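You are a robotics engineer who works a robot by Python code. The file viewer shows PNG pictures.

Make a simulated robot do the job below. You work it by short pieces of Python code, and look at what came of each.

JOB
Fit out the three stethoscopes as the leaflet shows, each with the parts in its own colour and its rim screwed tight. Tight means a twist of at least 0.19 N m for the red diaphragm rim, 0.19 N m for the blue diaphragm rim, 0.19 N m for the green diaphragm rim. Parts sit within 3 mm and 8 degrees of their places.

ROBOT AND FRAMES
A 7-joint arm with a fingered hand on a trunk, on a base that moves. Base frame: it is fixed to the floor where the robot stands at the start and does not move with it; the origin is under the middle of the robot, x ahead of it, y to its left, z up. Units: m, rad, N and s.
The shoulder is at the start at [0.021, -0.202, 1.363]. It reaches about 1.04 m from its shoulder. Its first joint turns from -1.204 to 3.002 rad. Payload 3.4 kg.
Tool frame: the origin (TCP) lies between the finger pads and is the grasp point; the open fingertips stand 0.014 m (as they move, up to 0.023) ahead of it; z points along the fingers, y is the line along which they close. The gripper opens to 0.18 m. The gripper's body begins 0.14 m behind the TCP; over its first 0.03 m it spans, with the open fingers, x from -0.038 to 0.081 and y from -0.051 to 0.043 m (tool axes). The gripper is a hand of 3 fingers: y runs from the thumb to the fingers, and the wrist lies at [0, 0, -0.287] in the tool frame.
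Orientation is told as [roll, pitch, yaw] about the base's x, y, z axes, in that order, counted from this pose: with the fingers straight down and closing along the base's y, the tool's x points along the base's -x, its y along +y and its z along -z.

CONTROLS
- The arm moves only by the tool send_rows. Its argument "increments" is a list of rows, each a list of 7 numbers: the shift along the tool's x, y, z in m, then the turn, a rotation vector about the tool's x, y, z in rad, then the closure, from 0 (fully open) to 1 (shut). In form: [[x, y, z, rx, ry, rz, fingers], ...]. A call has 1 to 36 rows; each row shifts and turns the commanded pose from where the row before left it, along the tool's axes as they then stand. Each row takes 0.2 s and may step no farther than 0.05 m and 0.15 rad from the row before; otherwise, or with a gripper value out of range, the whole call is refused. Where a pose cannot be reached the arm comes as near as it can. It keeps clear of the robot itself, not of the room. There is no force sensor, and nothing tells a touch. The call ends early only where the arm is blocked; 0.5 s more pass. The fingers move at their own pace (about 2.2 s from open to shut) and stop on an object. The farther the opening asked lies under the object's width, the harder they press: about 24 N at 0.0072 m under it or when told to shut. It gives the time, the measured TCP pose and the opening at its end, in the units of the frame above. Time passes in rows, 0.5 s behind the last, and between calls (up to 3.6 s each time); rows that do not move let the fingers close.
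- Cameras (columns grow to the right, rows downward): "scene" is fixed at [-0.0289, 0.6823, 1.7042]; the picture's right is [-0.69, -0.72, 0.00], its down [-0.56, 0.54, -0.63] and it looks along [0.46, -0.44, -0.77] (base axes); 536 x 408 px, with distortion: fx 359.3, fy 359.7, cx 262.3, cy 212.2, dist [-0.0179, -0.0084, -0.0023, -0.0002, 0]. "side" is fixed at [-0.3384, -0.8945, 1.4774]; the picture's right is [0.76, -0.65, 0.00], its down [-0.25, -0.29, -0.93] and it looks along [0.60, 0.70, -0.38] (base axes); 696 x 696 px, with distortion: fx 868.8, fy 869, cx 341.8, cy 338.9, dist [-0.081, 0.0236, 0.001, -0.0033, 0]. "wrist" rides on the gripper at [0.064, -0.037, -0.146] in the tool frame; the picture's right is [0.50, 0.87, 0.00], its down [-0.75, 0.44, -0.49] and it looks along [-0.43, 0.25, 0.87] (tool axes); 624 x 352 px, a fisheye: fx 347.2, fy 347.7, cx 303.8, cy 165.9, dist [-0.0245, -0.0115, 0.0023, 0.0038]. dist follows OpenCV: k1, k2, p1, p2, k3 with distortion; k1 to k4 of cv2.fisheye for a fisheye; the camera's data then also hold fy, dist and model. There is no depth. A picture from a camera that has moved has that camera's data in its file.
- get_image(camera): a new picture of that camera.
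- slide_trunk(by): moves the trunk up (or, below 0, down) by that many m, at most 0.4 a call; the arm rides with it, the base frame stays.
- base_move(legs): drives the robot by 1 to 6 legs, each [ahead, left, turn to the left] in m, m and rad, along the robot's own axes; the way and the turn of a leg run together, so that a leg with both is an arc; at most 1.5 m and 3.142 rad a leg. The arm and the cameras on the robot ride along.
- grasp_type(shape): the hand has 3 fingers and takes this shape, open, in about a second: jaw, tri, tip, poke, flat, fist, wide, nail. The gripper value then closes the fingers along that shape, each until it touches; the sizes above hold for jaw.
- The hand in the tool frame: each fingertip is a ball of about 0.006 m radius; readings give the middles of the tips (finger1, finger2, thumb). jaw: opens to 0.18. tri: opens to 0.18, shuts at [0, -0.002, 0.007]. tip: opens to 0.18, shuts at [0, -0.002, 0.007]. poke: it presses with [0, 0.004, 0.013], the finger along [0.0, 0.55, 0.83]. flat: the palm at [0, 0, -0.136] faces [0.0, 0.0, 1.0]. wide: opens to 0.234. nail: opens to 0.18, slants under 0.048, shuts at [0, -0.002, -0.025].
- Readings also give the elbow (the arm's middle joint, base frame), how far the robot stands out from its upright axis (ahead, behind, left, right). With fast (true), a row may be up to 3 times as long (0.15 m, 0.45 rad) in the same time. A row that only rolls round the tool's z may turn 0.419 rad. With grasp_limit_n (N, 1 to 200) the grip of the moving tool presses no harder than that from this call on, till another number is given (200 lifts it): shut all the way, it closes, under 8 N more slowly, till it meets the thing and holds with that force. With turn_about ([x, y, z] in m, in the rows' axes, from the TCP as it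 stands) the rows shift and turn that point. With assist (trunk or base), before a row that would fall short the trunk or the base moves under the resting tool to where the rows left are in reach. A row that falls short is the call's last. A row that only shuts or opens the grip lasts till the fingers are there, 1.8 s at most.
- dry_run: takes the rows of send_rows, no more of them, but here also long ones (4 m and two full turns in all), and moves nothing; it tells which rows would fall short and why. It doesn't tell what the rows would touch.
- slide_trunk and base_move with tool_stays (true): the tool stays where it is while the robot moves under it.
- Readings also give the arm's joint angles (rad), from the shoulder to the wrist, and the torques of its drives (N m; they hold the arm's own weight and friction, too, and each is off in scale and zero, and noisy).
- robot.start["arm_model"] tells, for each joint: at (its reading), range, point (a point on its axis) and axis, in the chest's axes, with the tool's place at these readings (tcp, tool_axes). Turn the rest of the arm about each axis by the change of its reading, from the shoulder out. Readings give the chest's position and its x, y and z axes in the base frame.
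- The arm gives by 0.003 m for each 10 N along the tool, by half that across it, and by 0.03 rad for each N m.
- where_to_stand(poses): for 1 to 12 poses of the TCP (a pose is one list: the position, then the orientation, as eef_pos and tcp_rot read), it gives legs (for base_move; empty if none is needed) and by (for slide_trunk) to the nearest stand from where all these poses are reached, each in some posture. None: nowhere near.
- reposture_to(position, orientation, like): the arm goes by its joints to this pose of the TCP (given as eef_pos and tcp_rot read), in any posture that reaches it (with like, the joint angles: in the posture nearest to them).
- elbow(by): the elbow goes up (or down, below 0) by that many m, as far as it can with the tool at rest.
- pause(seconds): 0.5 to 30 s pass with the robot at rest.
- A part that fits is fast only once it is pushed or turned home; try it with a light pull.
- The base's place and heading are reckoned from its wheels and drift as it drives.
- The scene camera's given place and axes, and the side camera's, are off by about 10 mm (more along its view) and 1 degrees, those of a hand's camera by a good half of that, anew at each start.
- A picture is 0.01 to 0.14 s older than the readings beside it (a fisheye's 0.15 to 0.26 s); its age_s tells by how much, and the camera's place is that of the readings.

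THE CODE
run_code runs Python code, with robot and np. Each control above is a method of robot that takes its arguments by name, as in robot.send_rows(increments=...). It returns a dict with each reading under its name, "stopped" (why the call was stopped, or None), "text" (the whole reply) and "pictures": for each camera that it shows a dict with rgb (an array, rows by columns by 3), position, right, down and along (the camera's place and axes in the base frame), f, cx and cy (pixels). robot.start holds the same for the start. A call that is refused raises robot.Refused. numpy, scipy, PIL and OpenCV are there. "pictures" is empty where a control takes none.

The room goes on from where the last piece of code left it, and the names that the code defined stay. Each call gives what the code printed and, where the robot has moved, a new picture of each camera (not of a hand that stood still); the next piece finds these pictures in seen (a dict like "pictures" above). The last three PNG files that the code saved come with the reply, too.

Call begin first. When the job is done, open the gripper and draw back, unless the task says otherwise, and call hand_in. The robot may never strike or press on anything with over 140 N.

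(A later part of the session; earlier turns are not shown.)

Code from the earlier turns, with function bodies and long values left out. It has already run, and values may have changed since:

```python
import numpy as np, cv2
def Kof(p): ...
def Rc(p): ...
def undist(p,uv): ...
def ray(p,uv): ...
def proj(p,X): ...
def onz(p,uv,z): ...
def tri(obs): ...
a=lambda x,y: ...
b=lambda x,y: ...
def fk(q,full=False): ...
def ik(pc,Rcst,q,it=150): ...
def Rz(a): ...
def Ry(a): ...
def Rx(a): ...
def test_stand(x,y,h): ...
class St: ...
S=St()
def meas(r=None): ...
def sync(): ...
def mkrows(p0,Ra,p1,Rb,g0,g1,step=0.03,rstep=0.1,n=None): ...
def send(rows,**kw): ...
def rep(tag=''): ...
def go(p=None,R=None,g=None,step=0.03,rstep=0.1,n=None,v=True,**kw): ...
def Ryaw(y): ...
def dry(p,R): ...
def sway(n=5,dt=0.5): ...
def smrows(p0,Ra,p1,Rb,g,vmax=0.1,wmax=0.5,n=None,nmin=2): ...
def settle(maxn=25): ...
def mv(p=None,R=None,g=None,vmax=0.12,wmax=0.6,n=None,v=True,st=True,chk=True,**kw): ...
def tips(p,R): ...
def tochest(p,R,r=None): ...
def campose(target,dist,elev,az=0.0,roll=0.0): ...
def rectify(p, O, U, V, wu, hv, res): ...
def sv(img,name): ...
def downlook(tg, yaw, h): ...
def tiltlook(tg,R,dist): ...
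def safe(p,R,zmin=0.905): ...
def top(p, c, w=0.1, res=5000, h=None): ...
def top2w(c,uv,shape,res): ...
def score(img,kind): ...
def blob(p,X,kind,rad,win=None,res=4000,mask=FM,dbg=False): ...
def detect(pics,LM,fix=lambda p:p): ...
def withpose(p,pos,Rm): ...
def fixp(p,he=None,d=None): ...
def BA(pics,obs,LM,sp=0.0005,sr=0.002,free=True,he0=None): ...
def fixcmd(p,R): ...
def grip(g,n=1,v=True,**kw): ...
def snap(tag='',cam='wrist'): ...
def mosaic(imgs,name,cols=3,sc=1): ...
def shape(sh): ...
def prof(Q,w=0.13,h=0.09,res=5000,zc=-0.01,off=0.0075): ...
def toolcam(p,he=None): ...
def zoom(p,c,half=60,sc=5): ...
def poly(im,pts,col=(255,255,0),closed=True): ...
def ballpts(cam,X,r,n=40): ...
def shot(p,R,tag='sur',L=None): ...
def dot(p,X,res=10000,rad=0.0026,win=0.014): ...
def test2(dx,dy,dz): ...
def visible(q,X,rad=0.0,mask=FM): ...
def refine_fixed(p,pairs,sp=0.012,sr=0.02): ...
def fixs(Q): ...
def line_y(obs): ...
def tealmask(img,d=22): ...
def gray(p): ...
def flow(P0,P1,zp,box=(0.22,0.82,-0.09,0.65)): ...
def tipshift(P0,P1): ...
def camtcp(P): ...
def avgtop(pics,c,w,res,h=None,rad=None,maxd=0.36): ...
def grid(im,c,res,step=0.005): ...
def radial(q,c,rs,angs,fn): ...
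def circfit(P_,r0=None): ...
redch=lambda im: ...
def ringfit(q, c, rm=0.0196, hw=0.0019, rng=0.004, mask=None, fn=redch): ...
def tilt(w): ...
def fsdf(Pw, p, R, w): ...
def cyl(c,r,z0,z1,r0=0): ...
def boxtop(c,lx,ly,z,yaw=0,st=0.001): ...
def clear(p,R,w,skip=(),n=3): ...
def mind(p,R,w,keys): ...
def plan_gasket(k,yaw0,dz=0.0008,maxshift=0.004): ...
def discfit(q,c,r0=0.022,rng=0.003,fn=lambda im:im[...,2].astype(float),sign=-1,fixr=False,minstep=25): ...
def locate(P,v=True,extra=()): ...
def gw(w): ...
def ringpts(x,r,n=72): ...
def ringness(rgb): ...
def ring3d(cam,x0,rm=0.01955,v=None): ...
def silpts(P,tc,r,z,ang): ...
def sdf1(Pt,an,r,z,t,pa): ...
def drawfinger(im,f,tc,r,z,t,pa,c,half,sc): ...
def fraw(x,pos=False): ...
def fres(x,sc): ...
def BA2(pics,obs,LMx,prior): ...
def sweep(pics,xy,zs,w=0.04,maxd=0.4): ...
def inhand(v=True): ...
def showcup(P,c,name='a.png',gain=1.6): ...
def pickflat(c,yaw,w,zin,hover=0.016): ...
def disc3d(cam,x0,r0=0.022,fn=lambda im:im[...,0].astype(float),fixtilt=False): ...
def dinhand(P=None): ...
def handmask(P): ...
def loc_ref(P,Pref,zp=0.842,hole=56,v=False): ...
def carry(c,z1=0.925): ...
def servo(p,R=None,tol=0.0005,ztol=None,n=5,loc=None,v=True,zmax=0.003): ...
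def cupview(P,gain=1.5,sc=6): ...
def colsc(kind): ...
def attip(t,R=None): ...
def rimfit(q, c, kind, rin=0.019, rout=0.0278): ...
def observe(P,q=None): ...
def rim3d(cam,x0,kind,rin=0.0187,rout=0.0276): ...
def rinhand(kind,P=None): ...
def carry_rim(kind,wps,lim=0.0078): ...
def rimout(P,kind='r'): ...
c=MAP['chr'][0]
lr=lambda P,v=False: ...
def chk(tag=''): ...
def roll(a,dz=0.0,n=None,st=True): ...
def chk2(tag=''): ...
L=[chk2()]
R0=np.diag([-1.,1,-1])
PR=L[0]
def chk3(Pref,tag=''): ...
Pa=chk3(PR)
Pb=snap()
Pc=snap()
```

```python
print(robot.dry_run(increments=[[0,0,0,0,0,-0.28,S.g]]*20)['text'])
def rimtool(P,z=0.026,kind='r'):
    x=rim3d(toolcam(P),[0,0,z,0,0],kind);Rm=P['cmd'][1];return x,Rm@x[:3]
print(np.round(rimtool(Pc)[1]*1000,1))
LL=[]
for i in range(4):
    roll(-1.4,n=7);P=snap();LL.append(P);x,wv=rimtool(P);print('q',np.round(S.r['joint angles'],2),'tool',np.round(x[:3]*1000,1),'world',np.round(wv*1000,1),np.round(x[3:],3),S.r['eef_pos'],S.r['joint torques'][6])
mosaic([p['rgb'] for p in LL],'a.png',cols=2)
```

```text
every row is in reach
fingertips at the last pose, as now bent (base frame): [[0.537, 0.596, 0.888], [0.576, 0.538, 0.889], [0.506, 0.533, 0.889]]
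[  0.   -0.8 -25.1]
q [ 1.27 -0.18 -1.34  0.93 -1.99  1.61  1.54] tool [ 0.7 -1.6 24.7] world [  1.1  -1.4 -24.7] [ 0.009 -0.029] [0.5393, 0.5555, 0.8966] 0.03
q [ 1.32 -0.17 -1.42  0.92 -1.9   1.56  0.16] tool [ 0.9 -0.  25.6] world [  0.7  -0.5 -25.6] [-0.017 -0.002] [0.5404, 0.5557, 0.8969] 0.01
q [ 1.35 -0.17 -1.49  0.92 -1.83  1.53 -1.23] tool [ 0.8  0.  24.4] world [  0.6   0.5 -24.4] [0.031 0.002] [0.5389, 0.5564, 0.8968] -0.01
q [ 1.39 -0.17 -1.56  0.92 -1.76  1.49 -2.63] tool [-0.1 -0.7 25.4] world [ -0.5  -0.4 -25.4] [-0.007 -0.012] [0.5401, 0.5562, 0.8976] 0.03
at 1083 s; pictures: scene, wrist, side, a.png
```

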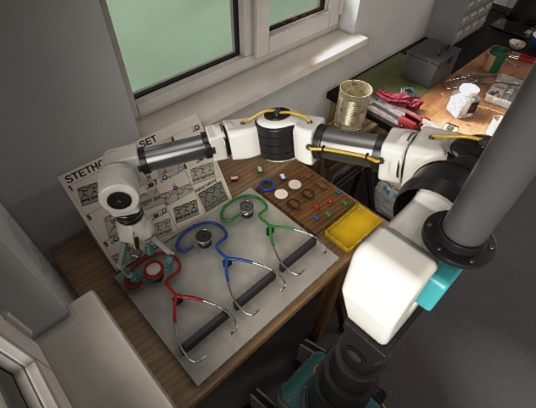

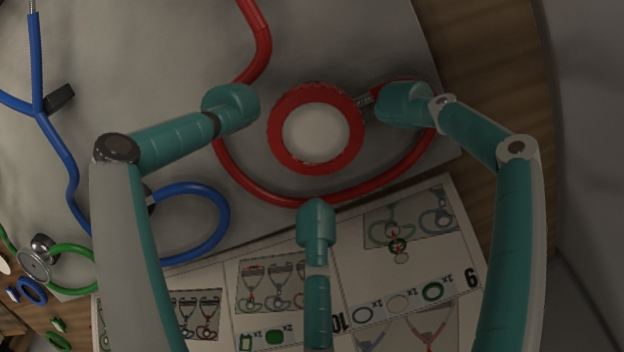

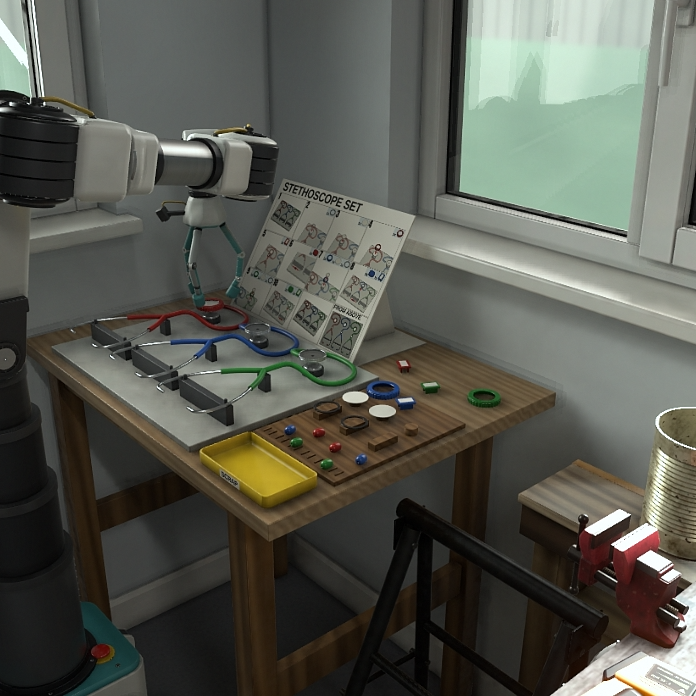

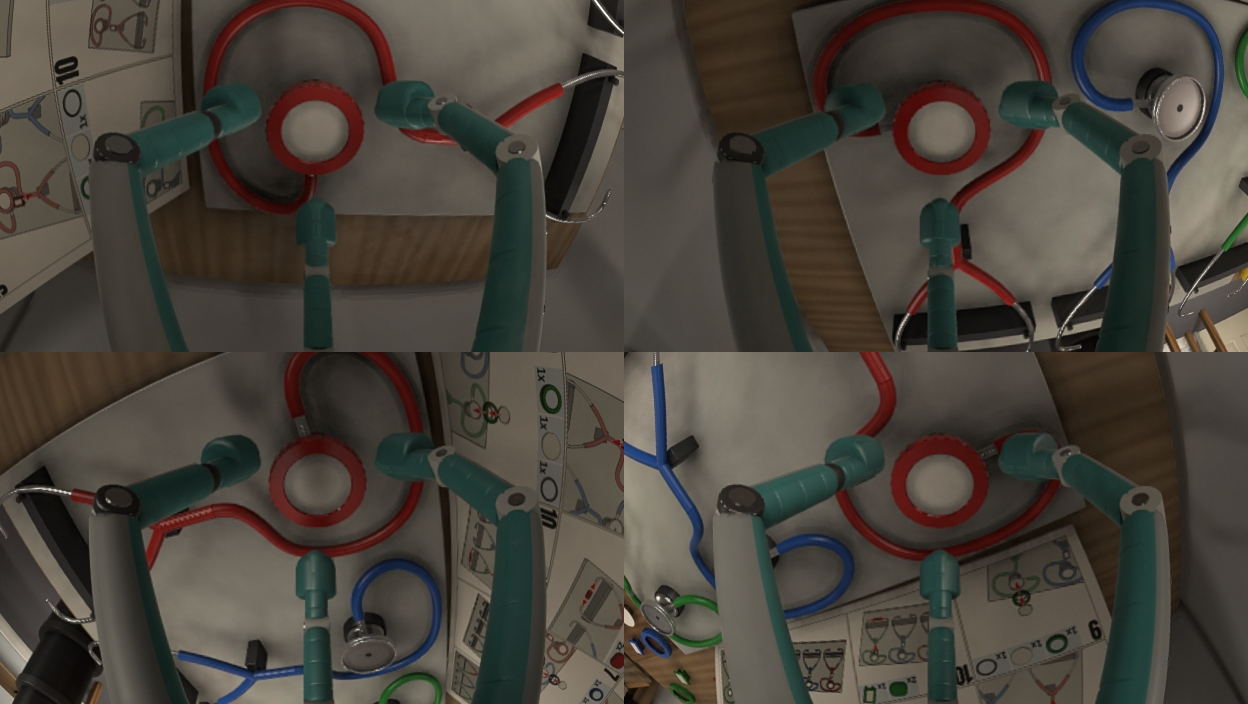

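```python
mv(S.p-[0,0,0.0185],vmax=0.03,v=False);P=snap();x,wv=rimtool(P,0.007);print(np.round(x[:3]*1000,1),np.round(wv*1000,1))
grip(gw(0.059),1,v=False);grip(gw(0.048),3,grasp_limit_n=8)
def st(kind='r',tag=''):
    P=snap();x,wv=rimtool(P,0.007,kind);r=S.r
    print(tag,'cz %.4f'%S.p[2],'ez',r['eef_pos'][2],'yaw',r['tcp_rot'][2],'rim',np.round(x[:3]*1000,1),'w',r['gripper_width'],'q7',r['joint angles'][6],'tq',r['joint torques']);return P
L=[st()]
mv(S.p-[0,0,0.0015],n=3,v=False);L.append(st())
for i in range(4):
    roll(0.35);L.append(st())
    if abs(S.r['joint torques'][6])>0.15: break
mosaic([cupview(p,sc=4) for p in L],'a.png',cols=3)
```

```text
[-0.3 -0.3  7.3] [-0.1 -0.4 -7.3]
g 0.7333333333333334 w 0.0529 [[0.0268, 0.0163, 0.0064], [-0.0281, 0.0161, 0.007], [-0.0001, -0.0321, 0.0068]]
 cz 0.8827 ez 0.8782 yaw -0.982 rim [ 0.  -0.3  6.5] w 0.0529 q7 -2.634 tq [24.54, -3.41, 8.98, 1.65, 0.78, -0.17, 0.0]
 cz 0.8812 ez 0.8773 yaw -0.982 rim [ 0.1 -0.3  6.1] w 0.0528 q7 -2.637 tq [22.79, -2.88, 7.76, 1.14, 0.42, -0.14, 0.04]
 cz 0.8812 ez 0.8767 yaw -1.33 rim [ 0.1 -0.3  6.3] w 0.0536 q7 -2.293 tq [22.59, -3.31, 7.7, 1.44, 0.62, 0.11, 0.1]
 cz 0.8812 ez 0.8783 yaw -1.682 rim [0.4 0.2 6. ] w 0.0529 q7 -1.939 tq [22.2, -4.33, 7.5, 2.44, 1.17, 0.61, 0.09]
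 cz 0.8812 ez 0.8772 yaw -2.028 rim [-0.1 -0.1  6.4] w 0.053 q7 -1.6 tq [23.83, -4.05, 8.54, 1.92, 0.78, -0.18, 0.06]
 cz 0.8812 ez 0.8767 yaw -2.382 rim [0.3 0.1 5. ] w 0.0532 q7 -1.248 tq [22.25, -4.65, 8.14, 2.49, 1.04, -0.18, 0.13]
at 1108 s; pictures: scene, wrist, side, a.png
```

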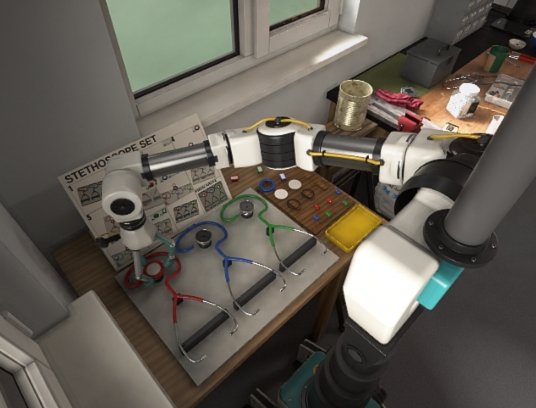

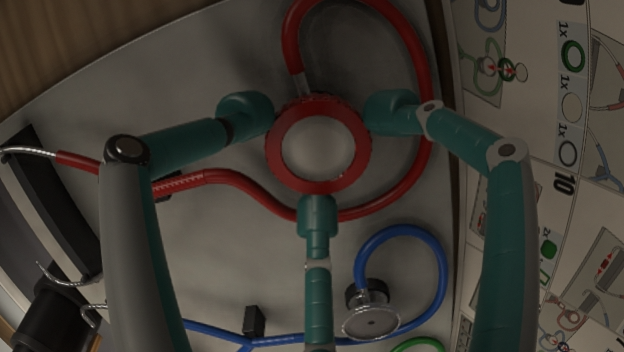

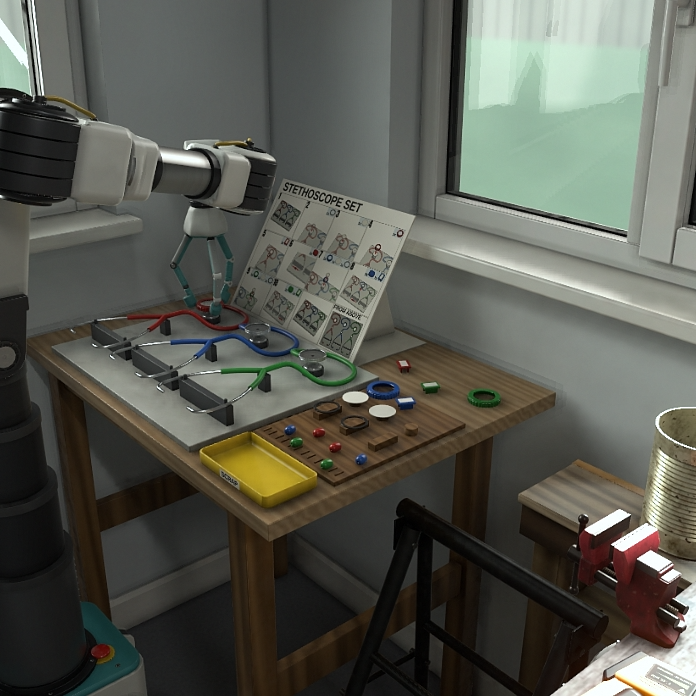

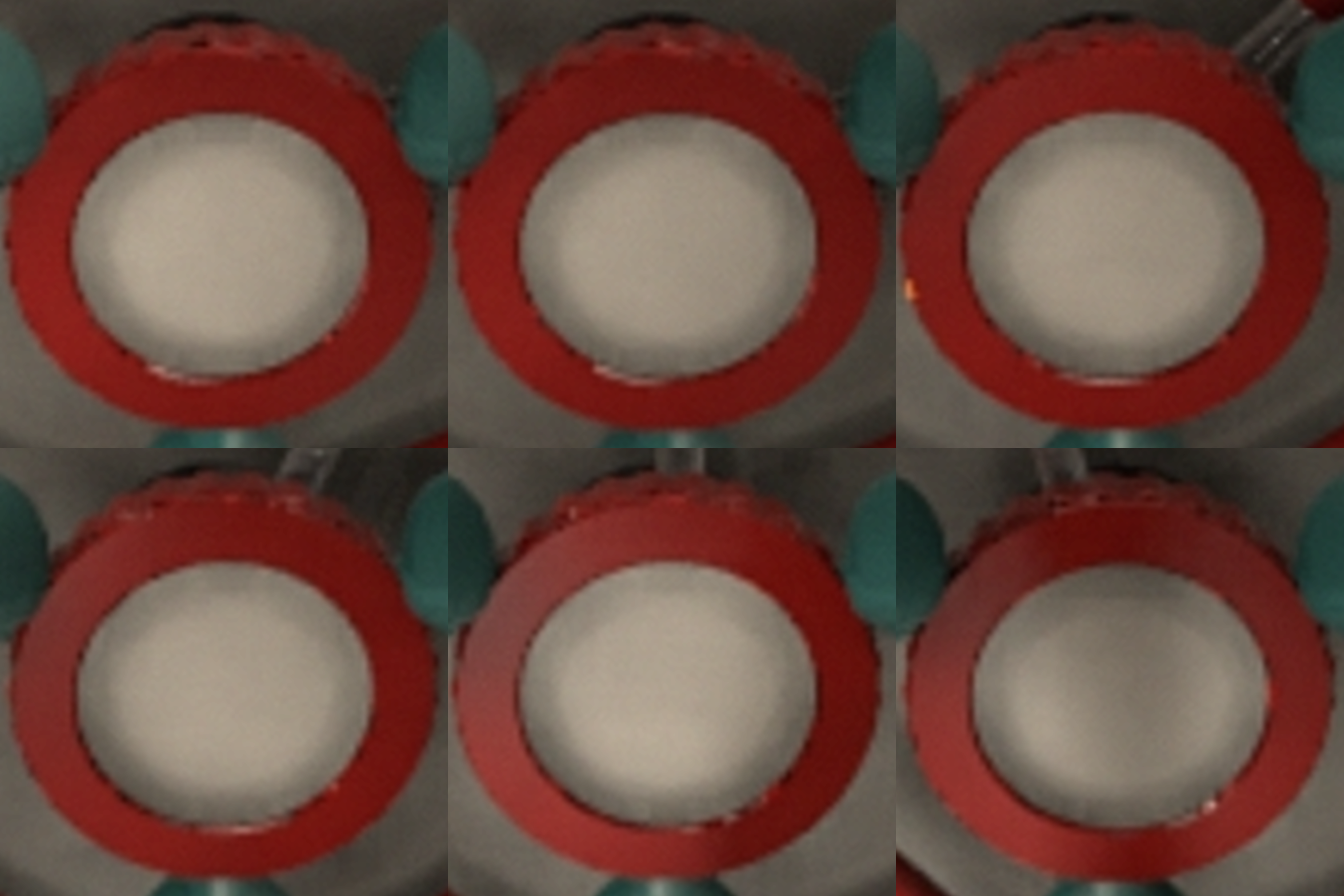

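```python
L=[]
for i in range(11):
    if S.r['joint angles'][6]>2.55: break
    roll(0.35);L.append(st())
    if abs(S.r['joint torques'][6])>0.2: break
mosaic([cupview(p,sc=3) for p in L],'a.png',cols=4)
```

```text
cz 0.8812 ez 0.8769 yaw -2.731 rim [-0.  -0.1  6. ] w 0.0536 q7 -0.901 tq [23.83, -4.47, 8.44, 2.33, 0.85, -0.19, 0.07]
 cz 0.8812 ez 0.8769 yaw -3.079 rim [0.3 0.1 6.6] w 0.0535 q7 -0.555 tq [23.61, -5.3, 8.35, 2.75, 1.12, -0.18, 0.03]
 cz 0.8812 ez 0.8768 yaw 2.853 rim [0.5 0.1 6.6] w 0.053 q7 -0.204 tq [23.13, -5.84, 8.71, 3.16, 1.3, -0.32, 0.04]
 cz 0.8812 ez 0.8768 yaw 2.504 rim [ 0.8 -0.1  6.9] w 0.0529 q7 0.136 tq [23.08, -6.29, 8.45, 3.48, 1.47, -0.21, 0.05]
 cz 0.8812 ez 0.8776 yaw 2.153 rim [ 1.1 -0.4  6. ] w 0.054 q7 0.485 tq [22.85, -6.38, 8.48, 3.61, 1.41, -0.21, 0.09]
 cz 0.8812 ez 0.8777 yaw 1.804 rim [ 1.4 -0.7  5.4] w 0.0536 q7 0.834 tq [23.1, -6.67, 8.37, 3.85, 1.43, -0.33, 0.06]
 cz 0.8812 ez 0.8777 yaw 1.455 rim [ 0.8 -0.4  5.9] w 0.0536 q7 1.175 tq [24.2, -4.6, 8.41, 3.53, 0.73, -0.28, 0.05]
 cz 0.8812 ez 0.8776 yaw 1.105 rim [ 0.9 -1.   5.5] w 0.0536 q7 1.518 tq [23.49, -6.33, 8.4, 4.11, 1.18, -0.44, 0.06]
 cz 0.8812 ez 0.8776 yaw 0.755 rim [ 0.6 -0.9  5.7] w 0.0537 q7 1.862 tq [23.6, -4.91, 7.99, 3.44, 0.66, -0.2, 0.07]
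 cz 0.8812 ez 0.8773 yaw 0.406 rim [ 0.3 -0.9  5.7] w 0.0539 q7 2.204 tq [23.2, -6.67, 7.92, 4.03, 1.01, -0.3, 0.06]
 cz 0.8812 ez 0.8773 yaw 0.055 rim [ 0.1 -1.   5.8] w 0.0543 q7 2.552 tq [23.32, -6.08, 7.86, 4.48, 0.93, -0.25, 0.03]
at 1142 s; pictures: scene, wrist, side, a.png
```

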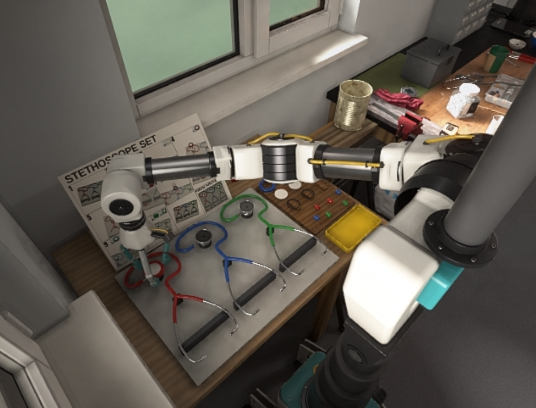

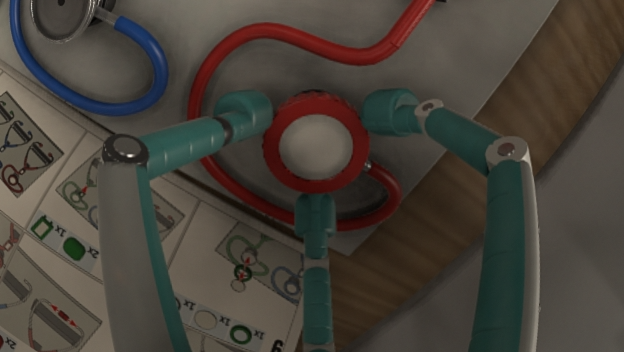

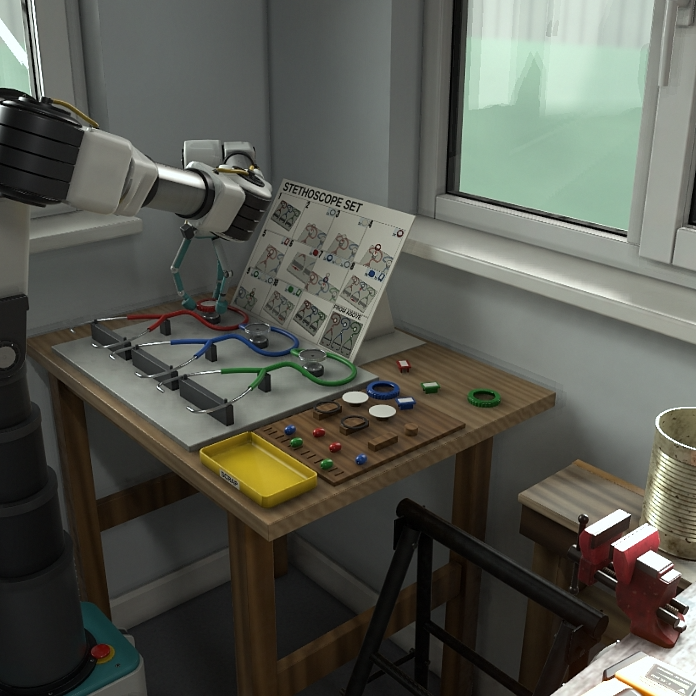

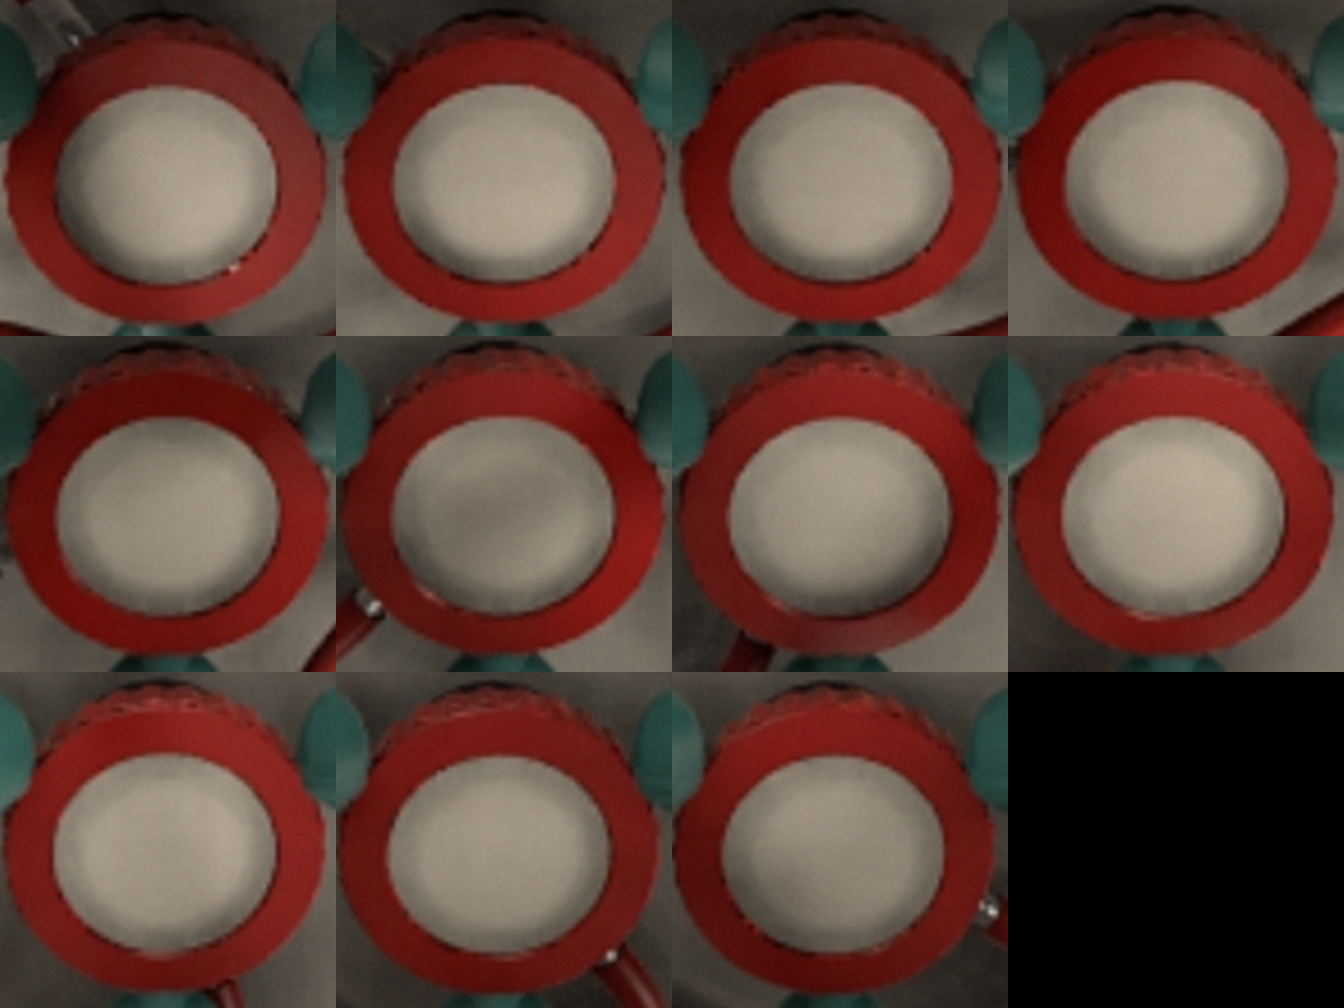

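```python
roll(0.35);Pa2=st()
grip(gw(0.068),2);Pb2=snap();print(loc_ref(Pb2,Pb,hole=66,v=True)[0],np.round(rim3d(Pb2['q'],np.r_[c+[0,0,0.007],0,0],'r'),4))
mv(S.p+[0,0,0.02],vmax=0.04,v=False)
Pc2=snap();loc_ref(Pc2,Pc,hole=66);print(Pc2['tcp'][0],np.round(rim3d(Pc2['q'],np.r_[c+[0,0,0.007],0,0],'r'),4))
ims=[np.clip(top(p['q'],c+[0,0,0.007],0.09,6000)*1.5,0,255).astype(np.uint8) for p in [Pb,Pb2,Pc,Pc2]]
mosaic(ims,'a.png',cols=2)
```

```text
cz 0.8812 ez 0.8773 yaw -0.296 rim [ 0.3 -1.   5.6] w 0.0541 q7 2.894 tq [22.85, -7.15, 7.79, 4.61, 1.12, -0.23, 0.06]
g 0.6222222222222222 w 0.068 [[0.0349, 0.0195, 0.0069], [-0.034, 0.0199, 0.0072], [-0.0008, -0.0397, 0.0069]]
  ref n 132 med 0.07 d [-0.6  1.   0.4  1.1 -1.4 -1.5]
[0.5391 0.5568 0.8766] [0.5385 0.5552 0.8714 0.0029 0.0038]
[0.5395 0.5563 0.8957] [ 0.5386  0.5551  0.8714 -0.0015  0.0044]
at 1152 s; pictures: scene, wrist, side, a.png
```

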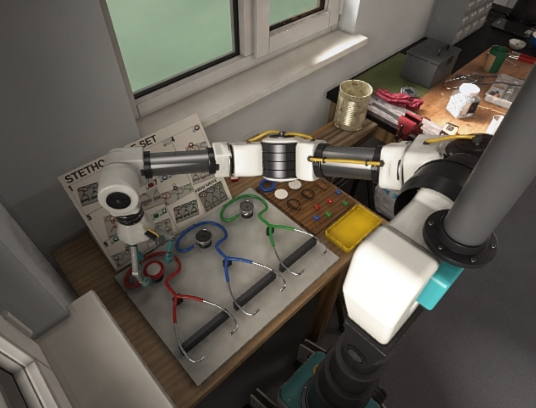

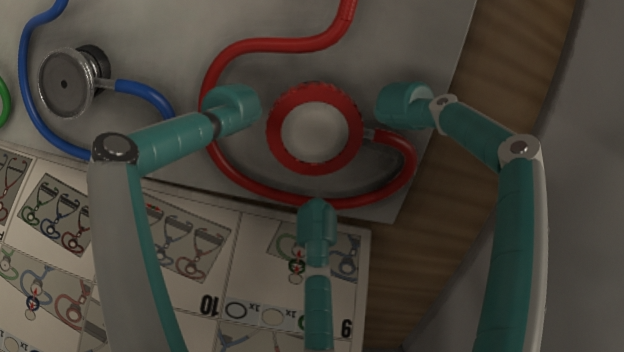

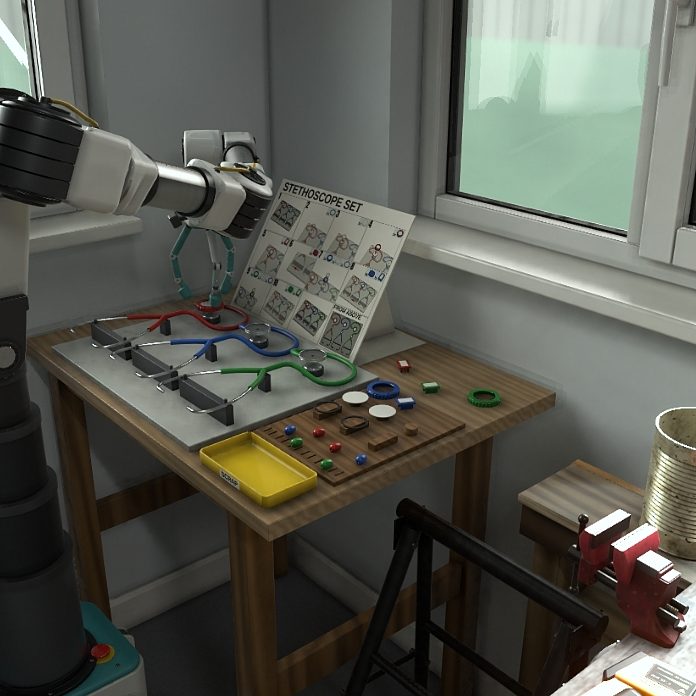

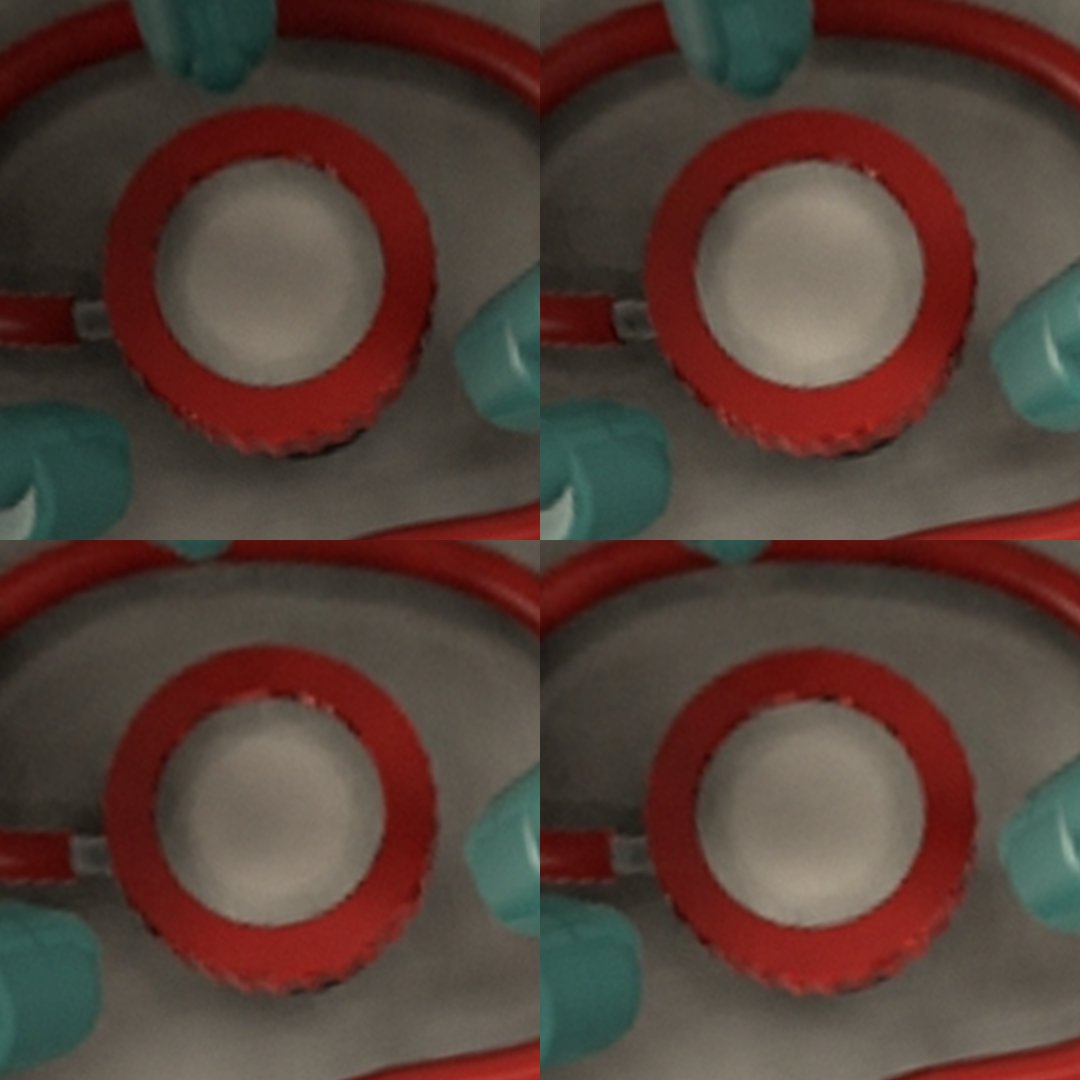

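```python
def rewind(q7t=-2.7):
    a=q7t-S.r['joint angles'][6]
    roll(a,n=int(np.ceil(abs(a)/0.25)));
def regrip(kind,zt=0.0068,F=8):
    mv(S.p-[0,0,0.0185],vmax=0.03,v=False)
    for i in range(3):
        P=snap();x,wv=rimtool(P,0.007,kind);e=wv+[0,0,zt];print(' rim off',np.round(e*1000,1))
        if np.linalg.norm(e[:2])<0.0011 and abs(e[2])<0.0009: break
        mv(S.p+np.clip(e,-0.003,0.003)*0.7,n=3,v=False)
    grip(gw(0.059),1,v=False);grip(gw(0.048),3,grasp_limit_n=F);return st(kind)
def turn(kind,step=0.3,lim=0.17,qmax=2.9,nmax=30):
    LL=[];T7=[]
    for i in range(nmax):
        if S.r['joint angles'][6]+step>qmax: break
        roll(step,dz=0.00012*step);t7=S.r['joint torques'][6];T7.append((S.r['joint angles'][6],t7));LL.append(snap())
        if t7>lim: break
    print(T7);return LL,t7
rewind();regrip('r');mv(S.p-[0,0,0.001],n=3,v=False)
L,t7=turn('r');st()
mosaic([cupview(p,sc=3) for p in L[-8:]],'a.png',cols=4)
```

```text
rim off [-0.4 -0.3 -1.3]
 rim off [ 0.7 -0.5 -0.3]
g 0.7333333333333334 w 0.0535 [[0.0266, 0.0164, 0.0067], [-0.0287, 0.0173, 0.0064], [-0.0005, -0.0317, 0.0058]]
 cz 0.8818 ez 0.8777 yaw -0.974 rim [-0.5  0.1  6.6] w 0.0535 q7 -2.644 tq [24.25, -3.66, 8.91, 1.87, 0.96, 0.11, 0.06]
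[(-2.344, 0.09), (-2.051, 0.08), (-1.752, 0.06), (-1.447, 0.05), (-1.15, 0.07), (-0.848, 0.08), (-0.555, 0.04), (-0.257, 0.06), (0.042, 0.1), (0.337, 0.04), (0.635, 0.07), (0.934, 0.1), (1.232, 0.07), (1.522, 0.06), (1.82, 0.02), (2.108, 0.07), (2.4, 0.0), (2.695, 0.07)]
 cz 0.8801 ez 0.8762 yaw -0.091 rim [-0.  -0.   5.4] w 0.0543 q7 2.695 tq [23.75, -5.71, 7.62, 4.21, 0.55, -0.05, 0.07]
at 1224 s; pictures: scene, wrist, side, a.png
```

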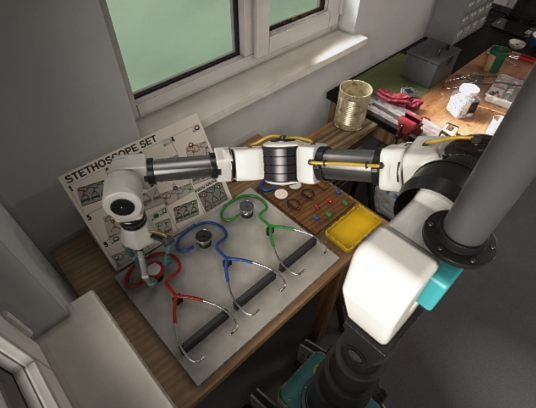

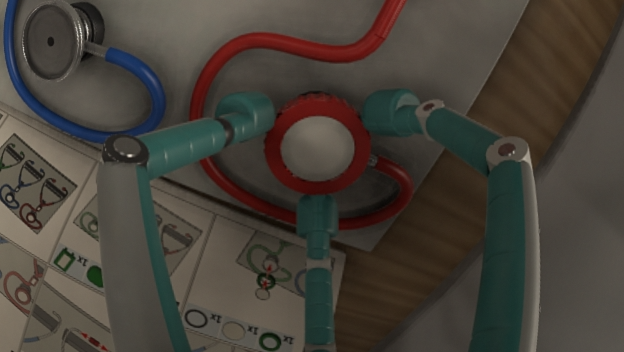

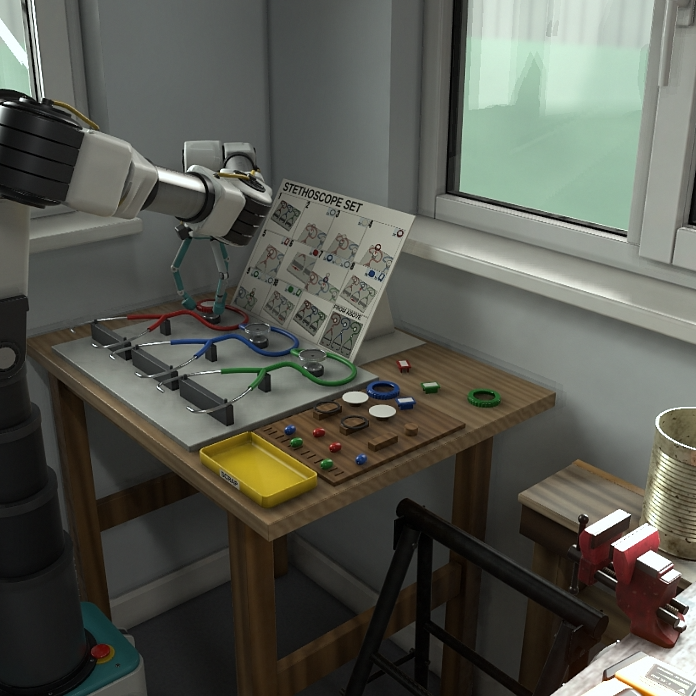

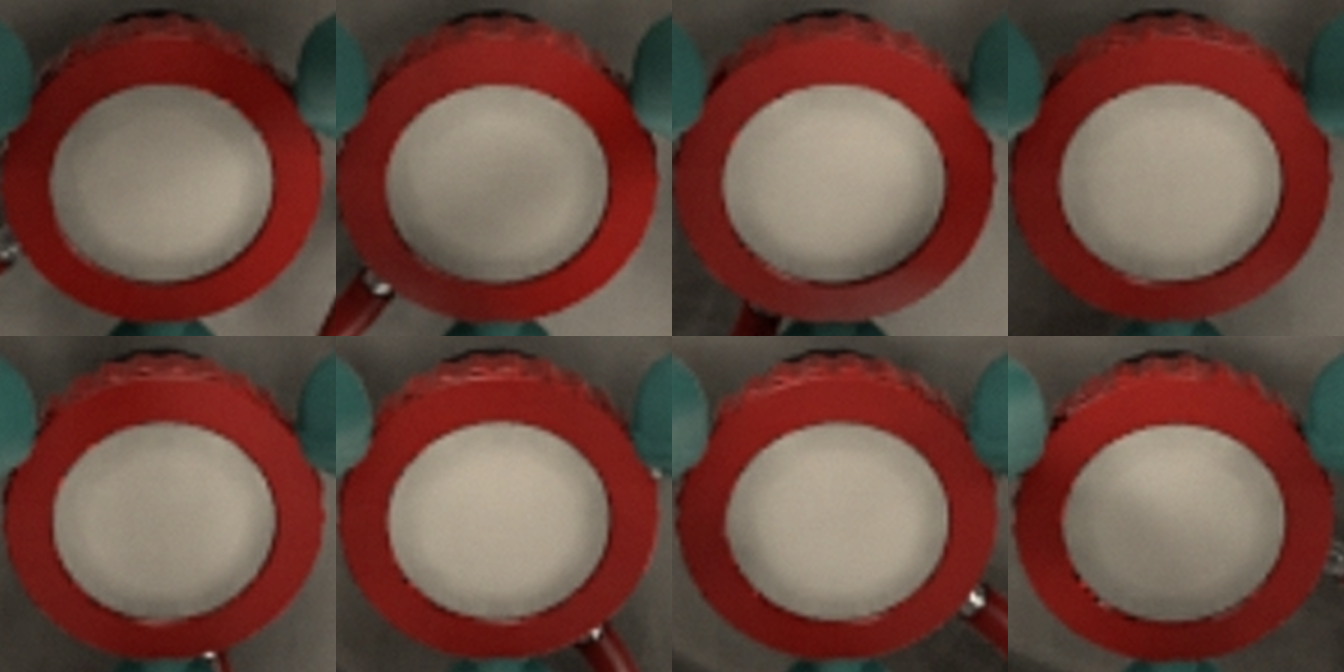

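```python
roll(0.2);Pa3=st()
grip(gw(0.068),2);Pb3=snap();print(loc_ref(Pb3,Pb,hole=66,v=True)[0],np.round(rim3d(Pb3['q'],np.r_[c+[0,0,0.007],0,0],'r'),4))
mv(S.p+[0,0,0.02],vmax=0.04,v=False)
Pc3=snap();loc_ref(Pc3,Pc,hole=66);print(Pc3['tcp'][0],np.round(rim3d(Pc3['q'],np.r_[c+[0,0,0.007],0,0],'r'),4))
ims=[np.clip(top(p['q'],c+[0,0,0.007],0.07,6000)*1.5,0,255).astype(np.uint8) for p in [Pb,Pb2,Pb3,Pc,Pc2,Pc3]]
mosaic(ims,'a.png',cols=3)
# knurl pattern in the hand frame during the stroke
def knurl(P,kind='r'):
    cam=toolcam(P);x=rim3d(cam,[0,0,0.006,0,0],kind);az=np.arctan2(*(cam['position']-x[:3])[[1,0]])
    an=az+np.linspace(-0.9,0.9,600);zs=np.linspace(-0.001,0.010,40)
    X=x[:3]+np.stack([0.028*np.cos(an)[None]+0*zs[:,None],0.028*np.sin(an)[None]+0*zs[:,None],zs[:,None]+0*an[None]],-1)
    uv=proj(cam,X.reshape(-1,3)).reshape(40,600,2).astype(np.float32);return np.clip(cv2.remap(P['rgb'],uv[...,0],uv[...,1],cv2.INTER_LANCZOS4)*1.8,0,255).astype(np.uint8)
mosaic([knurl(p) for p in L],'b.png',cols=1,sc=1.5)
```

```text
cz 0.8801 ez 0.8769 yaw -0.291 rim [ 0.1 -0.1  6.5] w 0.0543 q7 2.896 tq [25.07, -5.81, 8.4, 4.5, 0.53, -0.3, 0.06]
g 0.6222222222222222 w 0.0672 [[0.034, 0.0198, 0.0066], [-0.0355, 0.02, 0.0069], [0.0002, -0.0401, 0.0067]]
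  ref n 132 med 0.06 d [-1.5 -0.7  1.2 -0.8 -1.4  0.3]
[0.5394 0.5556 0.8763] [ 0.5385  0.5552  0.8704  0.0022 -0.0008]
[0.54   0.5556 0.8968] [ 0.5384  0.555   0.8707 -0.      0.0042]
at 1233 s; pictures: scene, wrist, side, a.png, b.png
```

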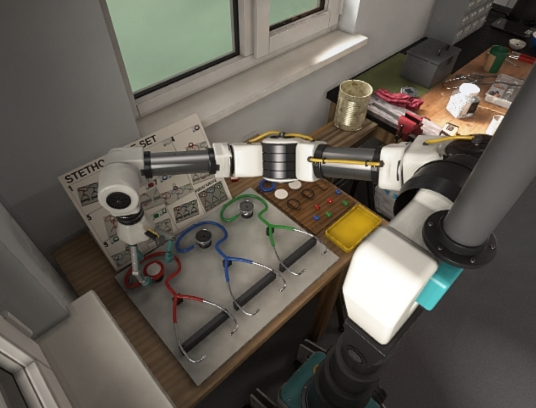

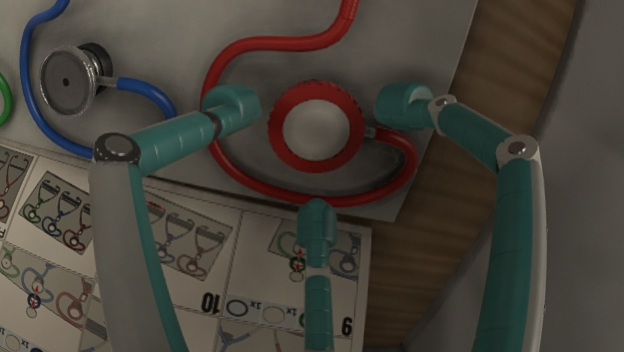

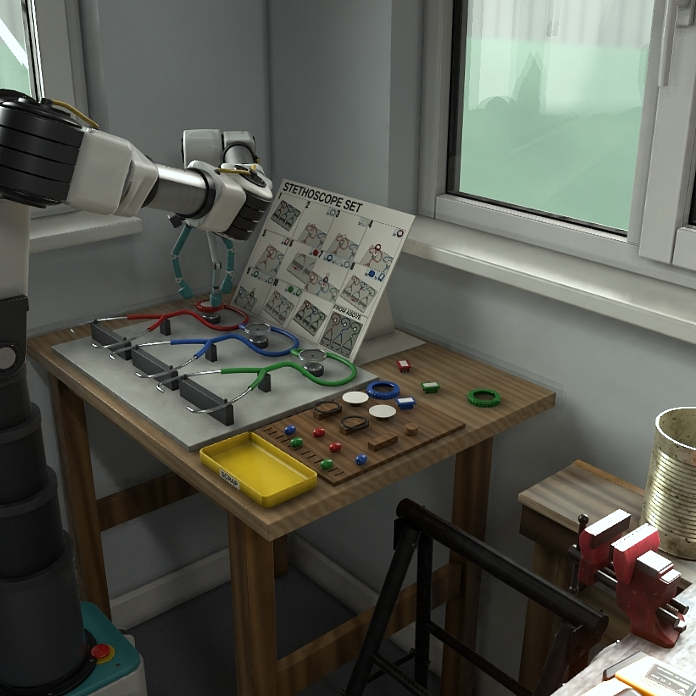

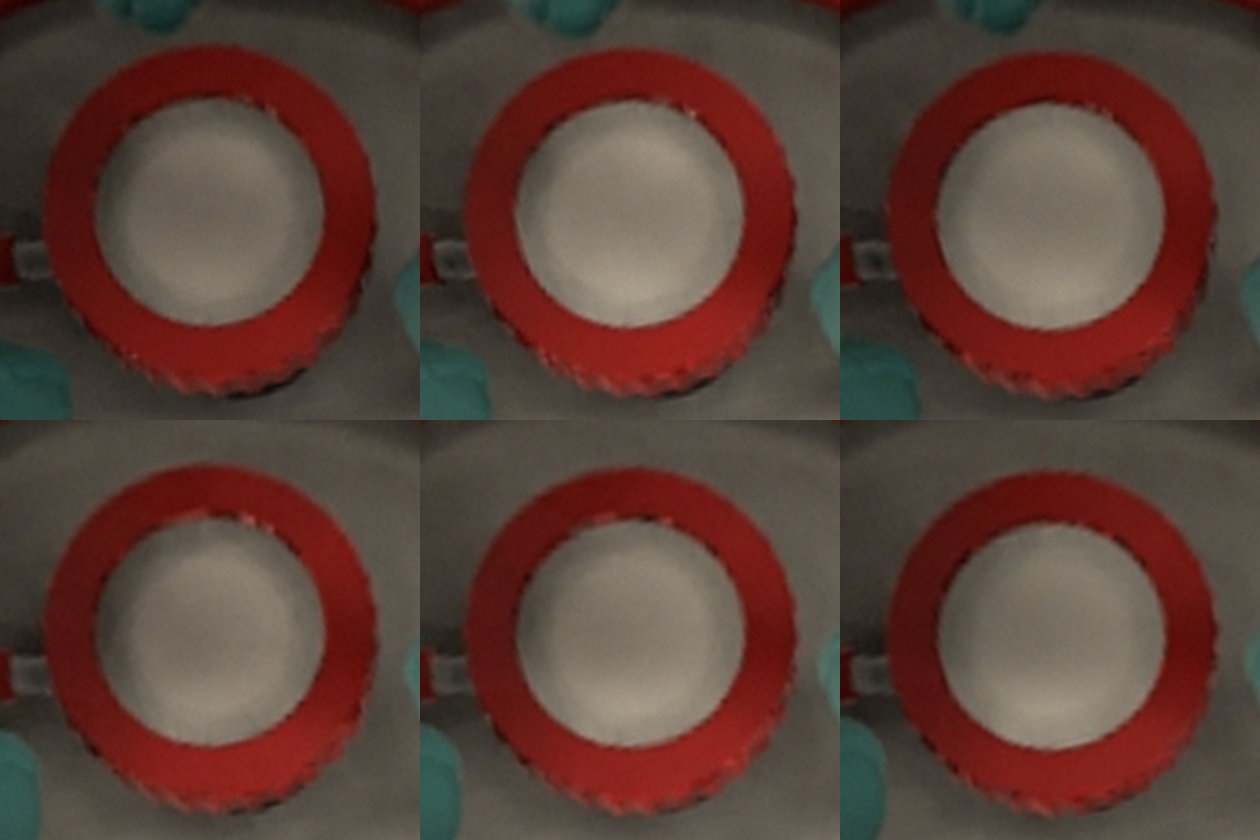

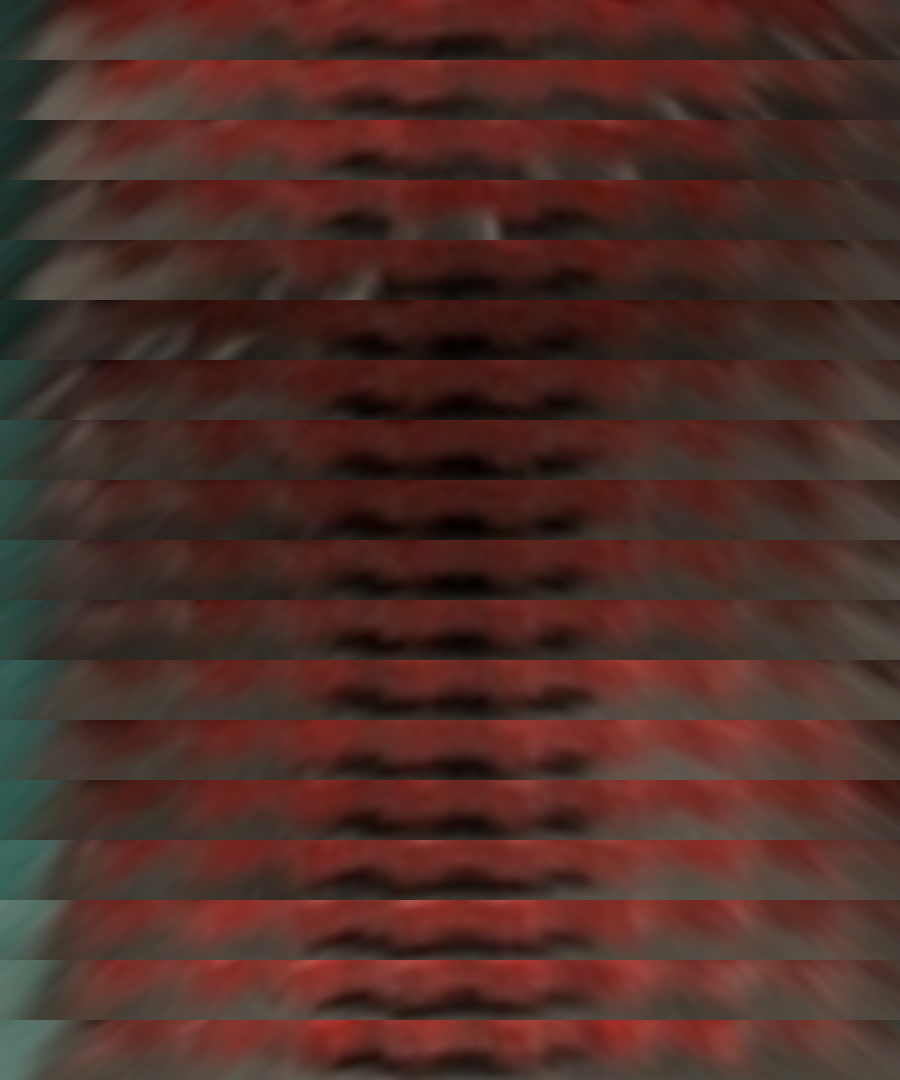

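```python
rewind();regrip('r');mv(S.p-[0,0,0.0007],n=3,v=False)
L,t7=turn('r',step=0.25,lim=0.16);st()
mosaic([knurl(p) for p in L],'b.png',cols=1,sc=1.2)
```

```text
rim off [ 0.5  0.  -1.1]
 rim off [ 0.1 -0.1 -0.1]
g 0.7333333333333334 w 0.0531 [[0.0269, 0.0159, 0.0064], [-0.0292, 0.0155, 0.0077], [0.0001, -0.0319, 0.0054]]
 cz 0.8809 ez 0.8764 yaw -0.974 rim [ 0.1 -0.2  6.2] w 0.0531 q7 -2.644 tq [24.31, -3.94, 8.97, 2.06, 1.09, 0.15, 0.01]
[(-2.398, 0.06), (-2.155, 0.1), (-1.908, 0.0), (-1.669, 0.23)]
 cz 0.8801 ez 0.8762 yaw -1.967 rim [-0.  -0.3  6.3] w 0.0533 q7 -1.669 tq [23.84, -3.79, 8.68, 1.83, 0.84, 0.18, 0.23]
at 1272 s; pictures: scene, wrist, side, b.png
```

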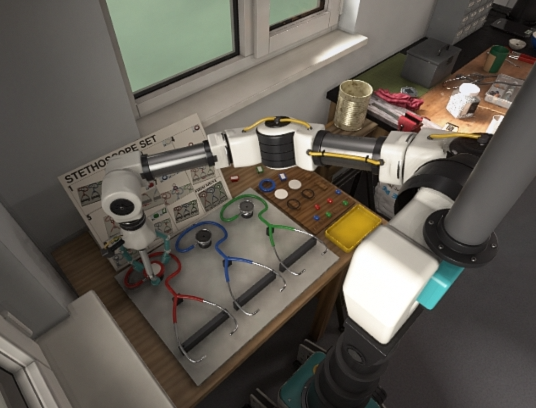

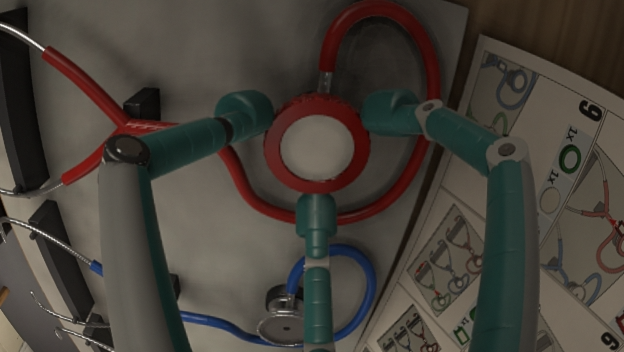

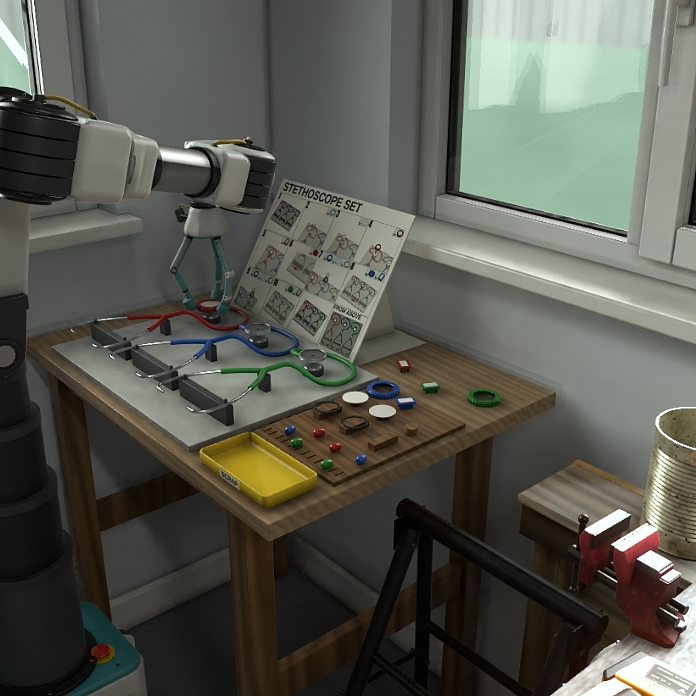

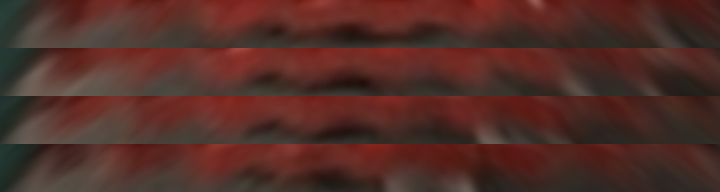

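```python
def tighten(kind,target=0.31,step=0.025,nmax=14):
    T7=[];LL=[]
    for i in range(nmax):
        if S.r['joint angles'][6]+step>2.95: break
        roll(step,n=2);t7=S.r['joint torques'][6];T7.append(t7);LL.append(snap())
        print(' q7',S.r['joint angles'][6],'yaw',S.r['tcp_rot'][2],'t7',t7,'w',S.r['gripper_width'],np.round(np.arctan2(*np.array(S.r['fingertips'])[:,[1,0]].T),3))
        if t7>target+0.07 or (len(T7)>1 and np.mean(T7[-2:])>target): break
    return LL,T7
L2,T7=tighten('r')
mosaic([knurl(p) for p in L[-1:]+L2],'b.png',cols=1,sc=1.5)
```

```text
q7 -1.641 yaw -1.988 t7 0.22 w 0.0532 [ 0.54   2.619 -1.568]
 q7 -1.62 yaw -2.012 t7 0.3 w 0.053 [ 0.54   2.619 -1.568]
 q7 -1.593 yaw -2.039 t7 0.26 w 0.0531 [ 0.54   2.619 -1.568]
 q7 -1.573 yaw -2.06 t7 0.25 w 0.0531 [ 0.54   2.619 -1.568]
 q7 -1.545 yaw -2.086 t7 0.32 w 0.0532 [ 0.54   2.619 -1.568]
 q7 -1.515 yaw -2.111 t7 0.32 w 0.0532 [ 0.54   2.619 -1.577]
at 1289 s; pictures: scene, wrist, side, b.png
```

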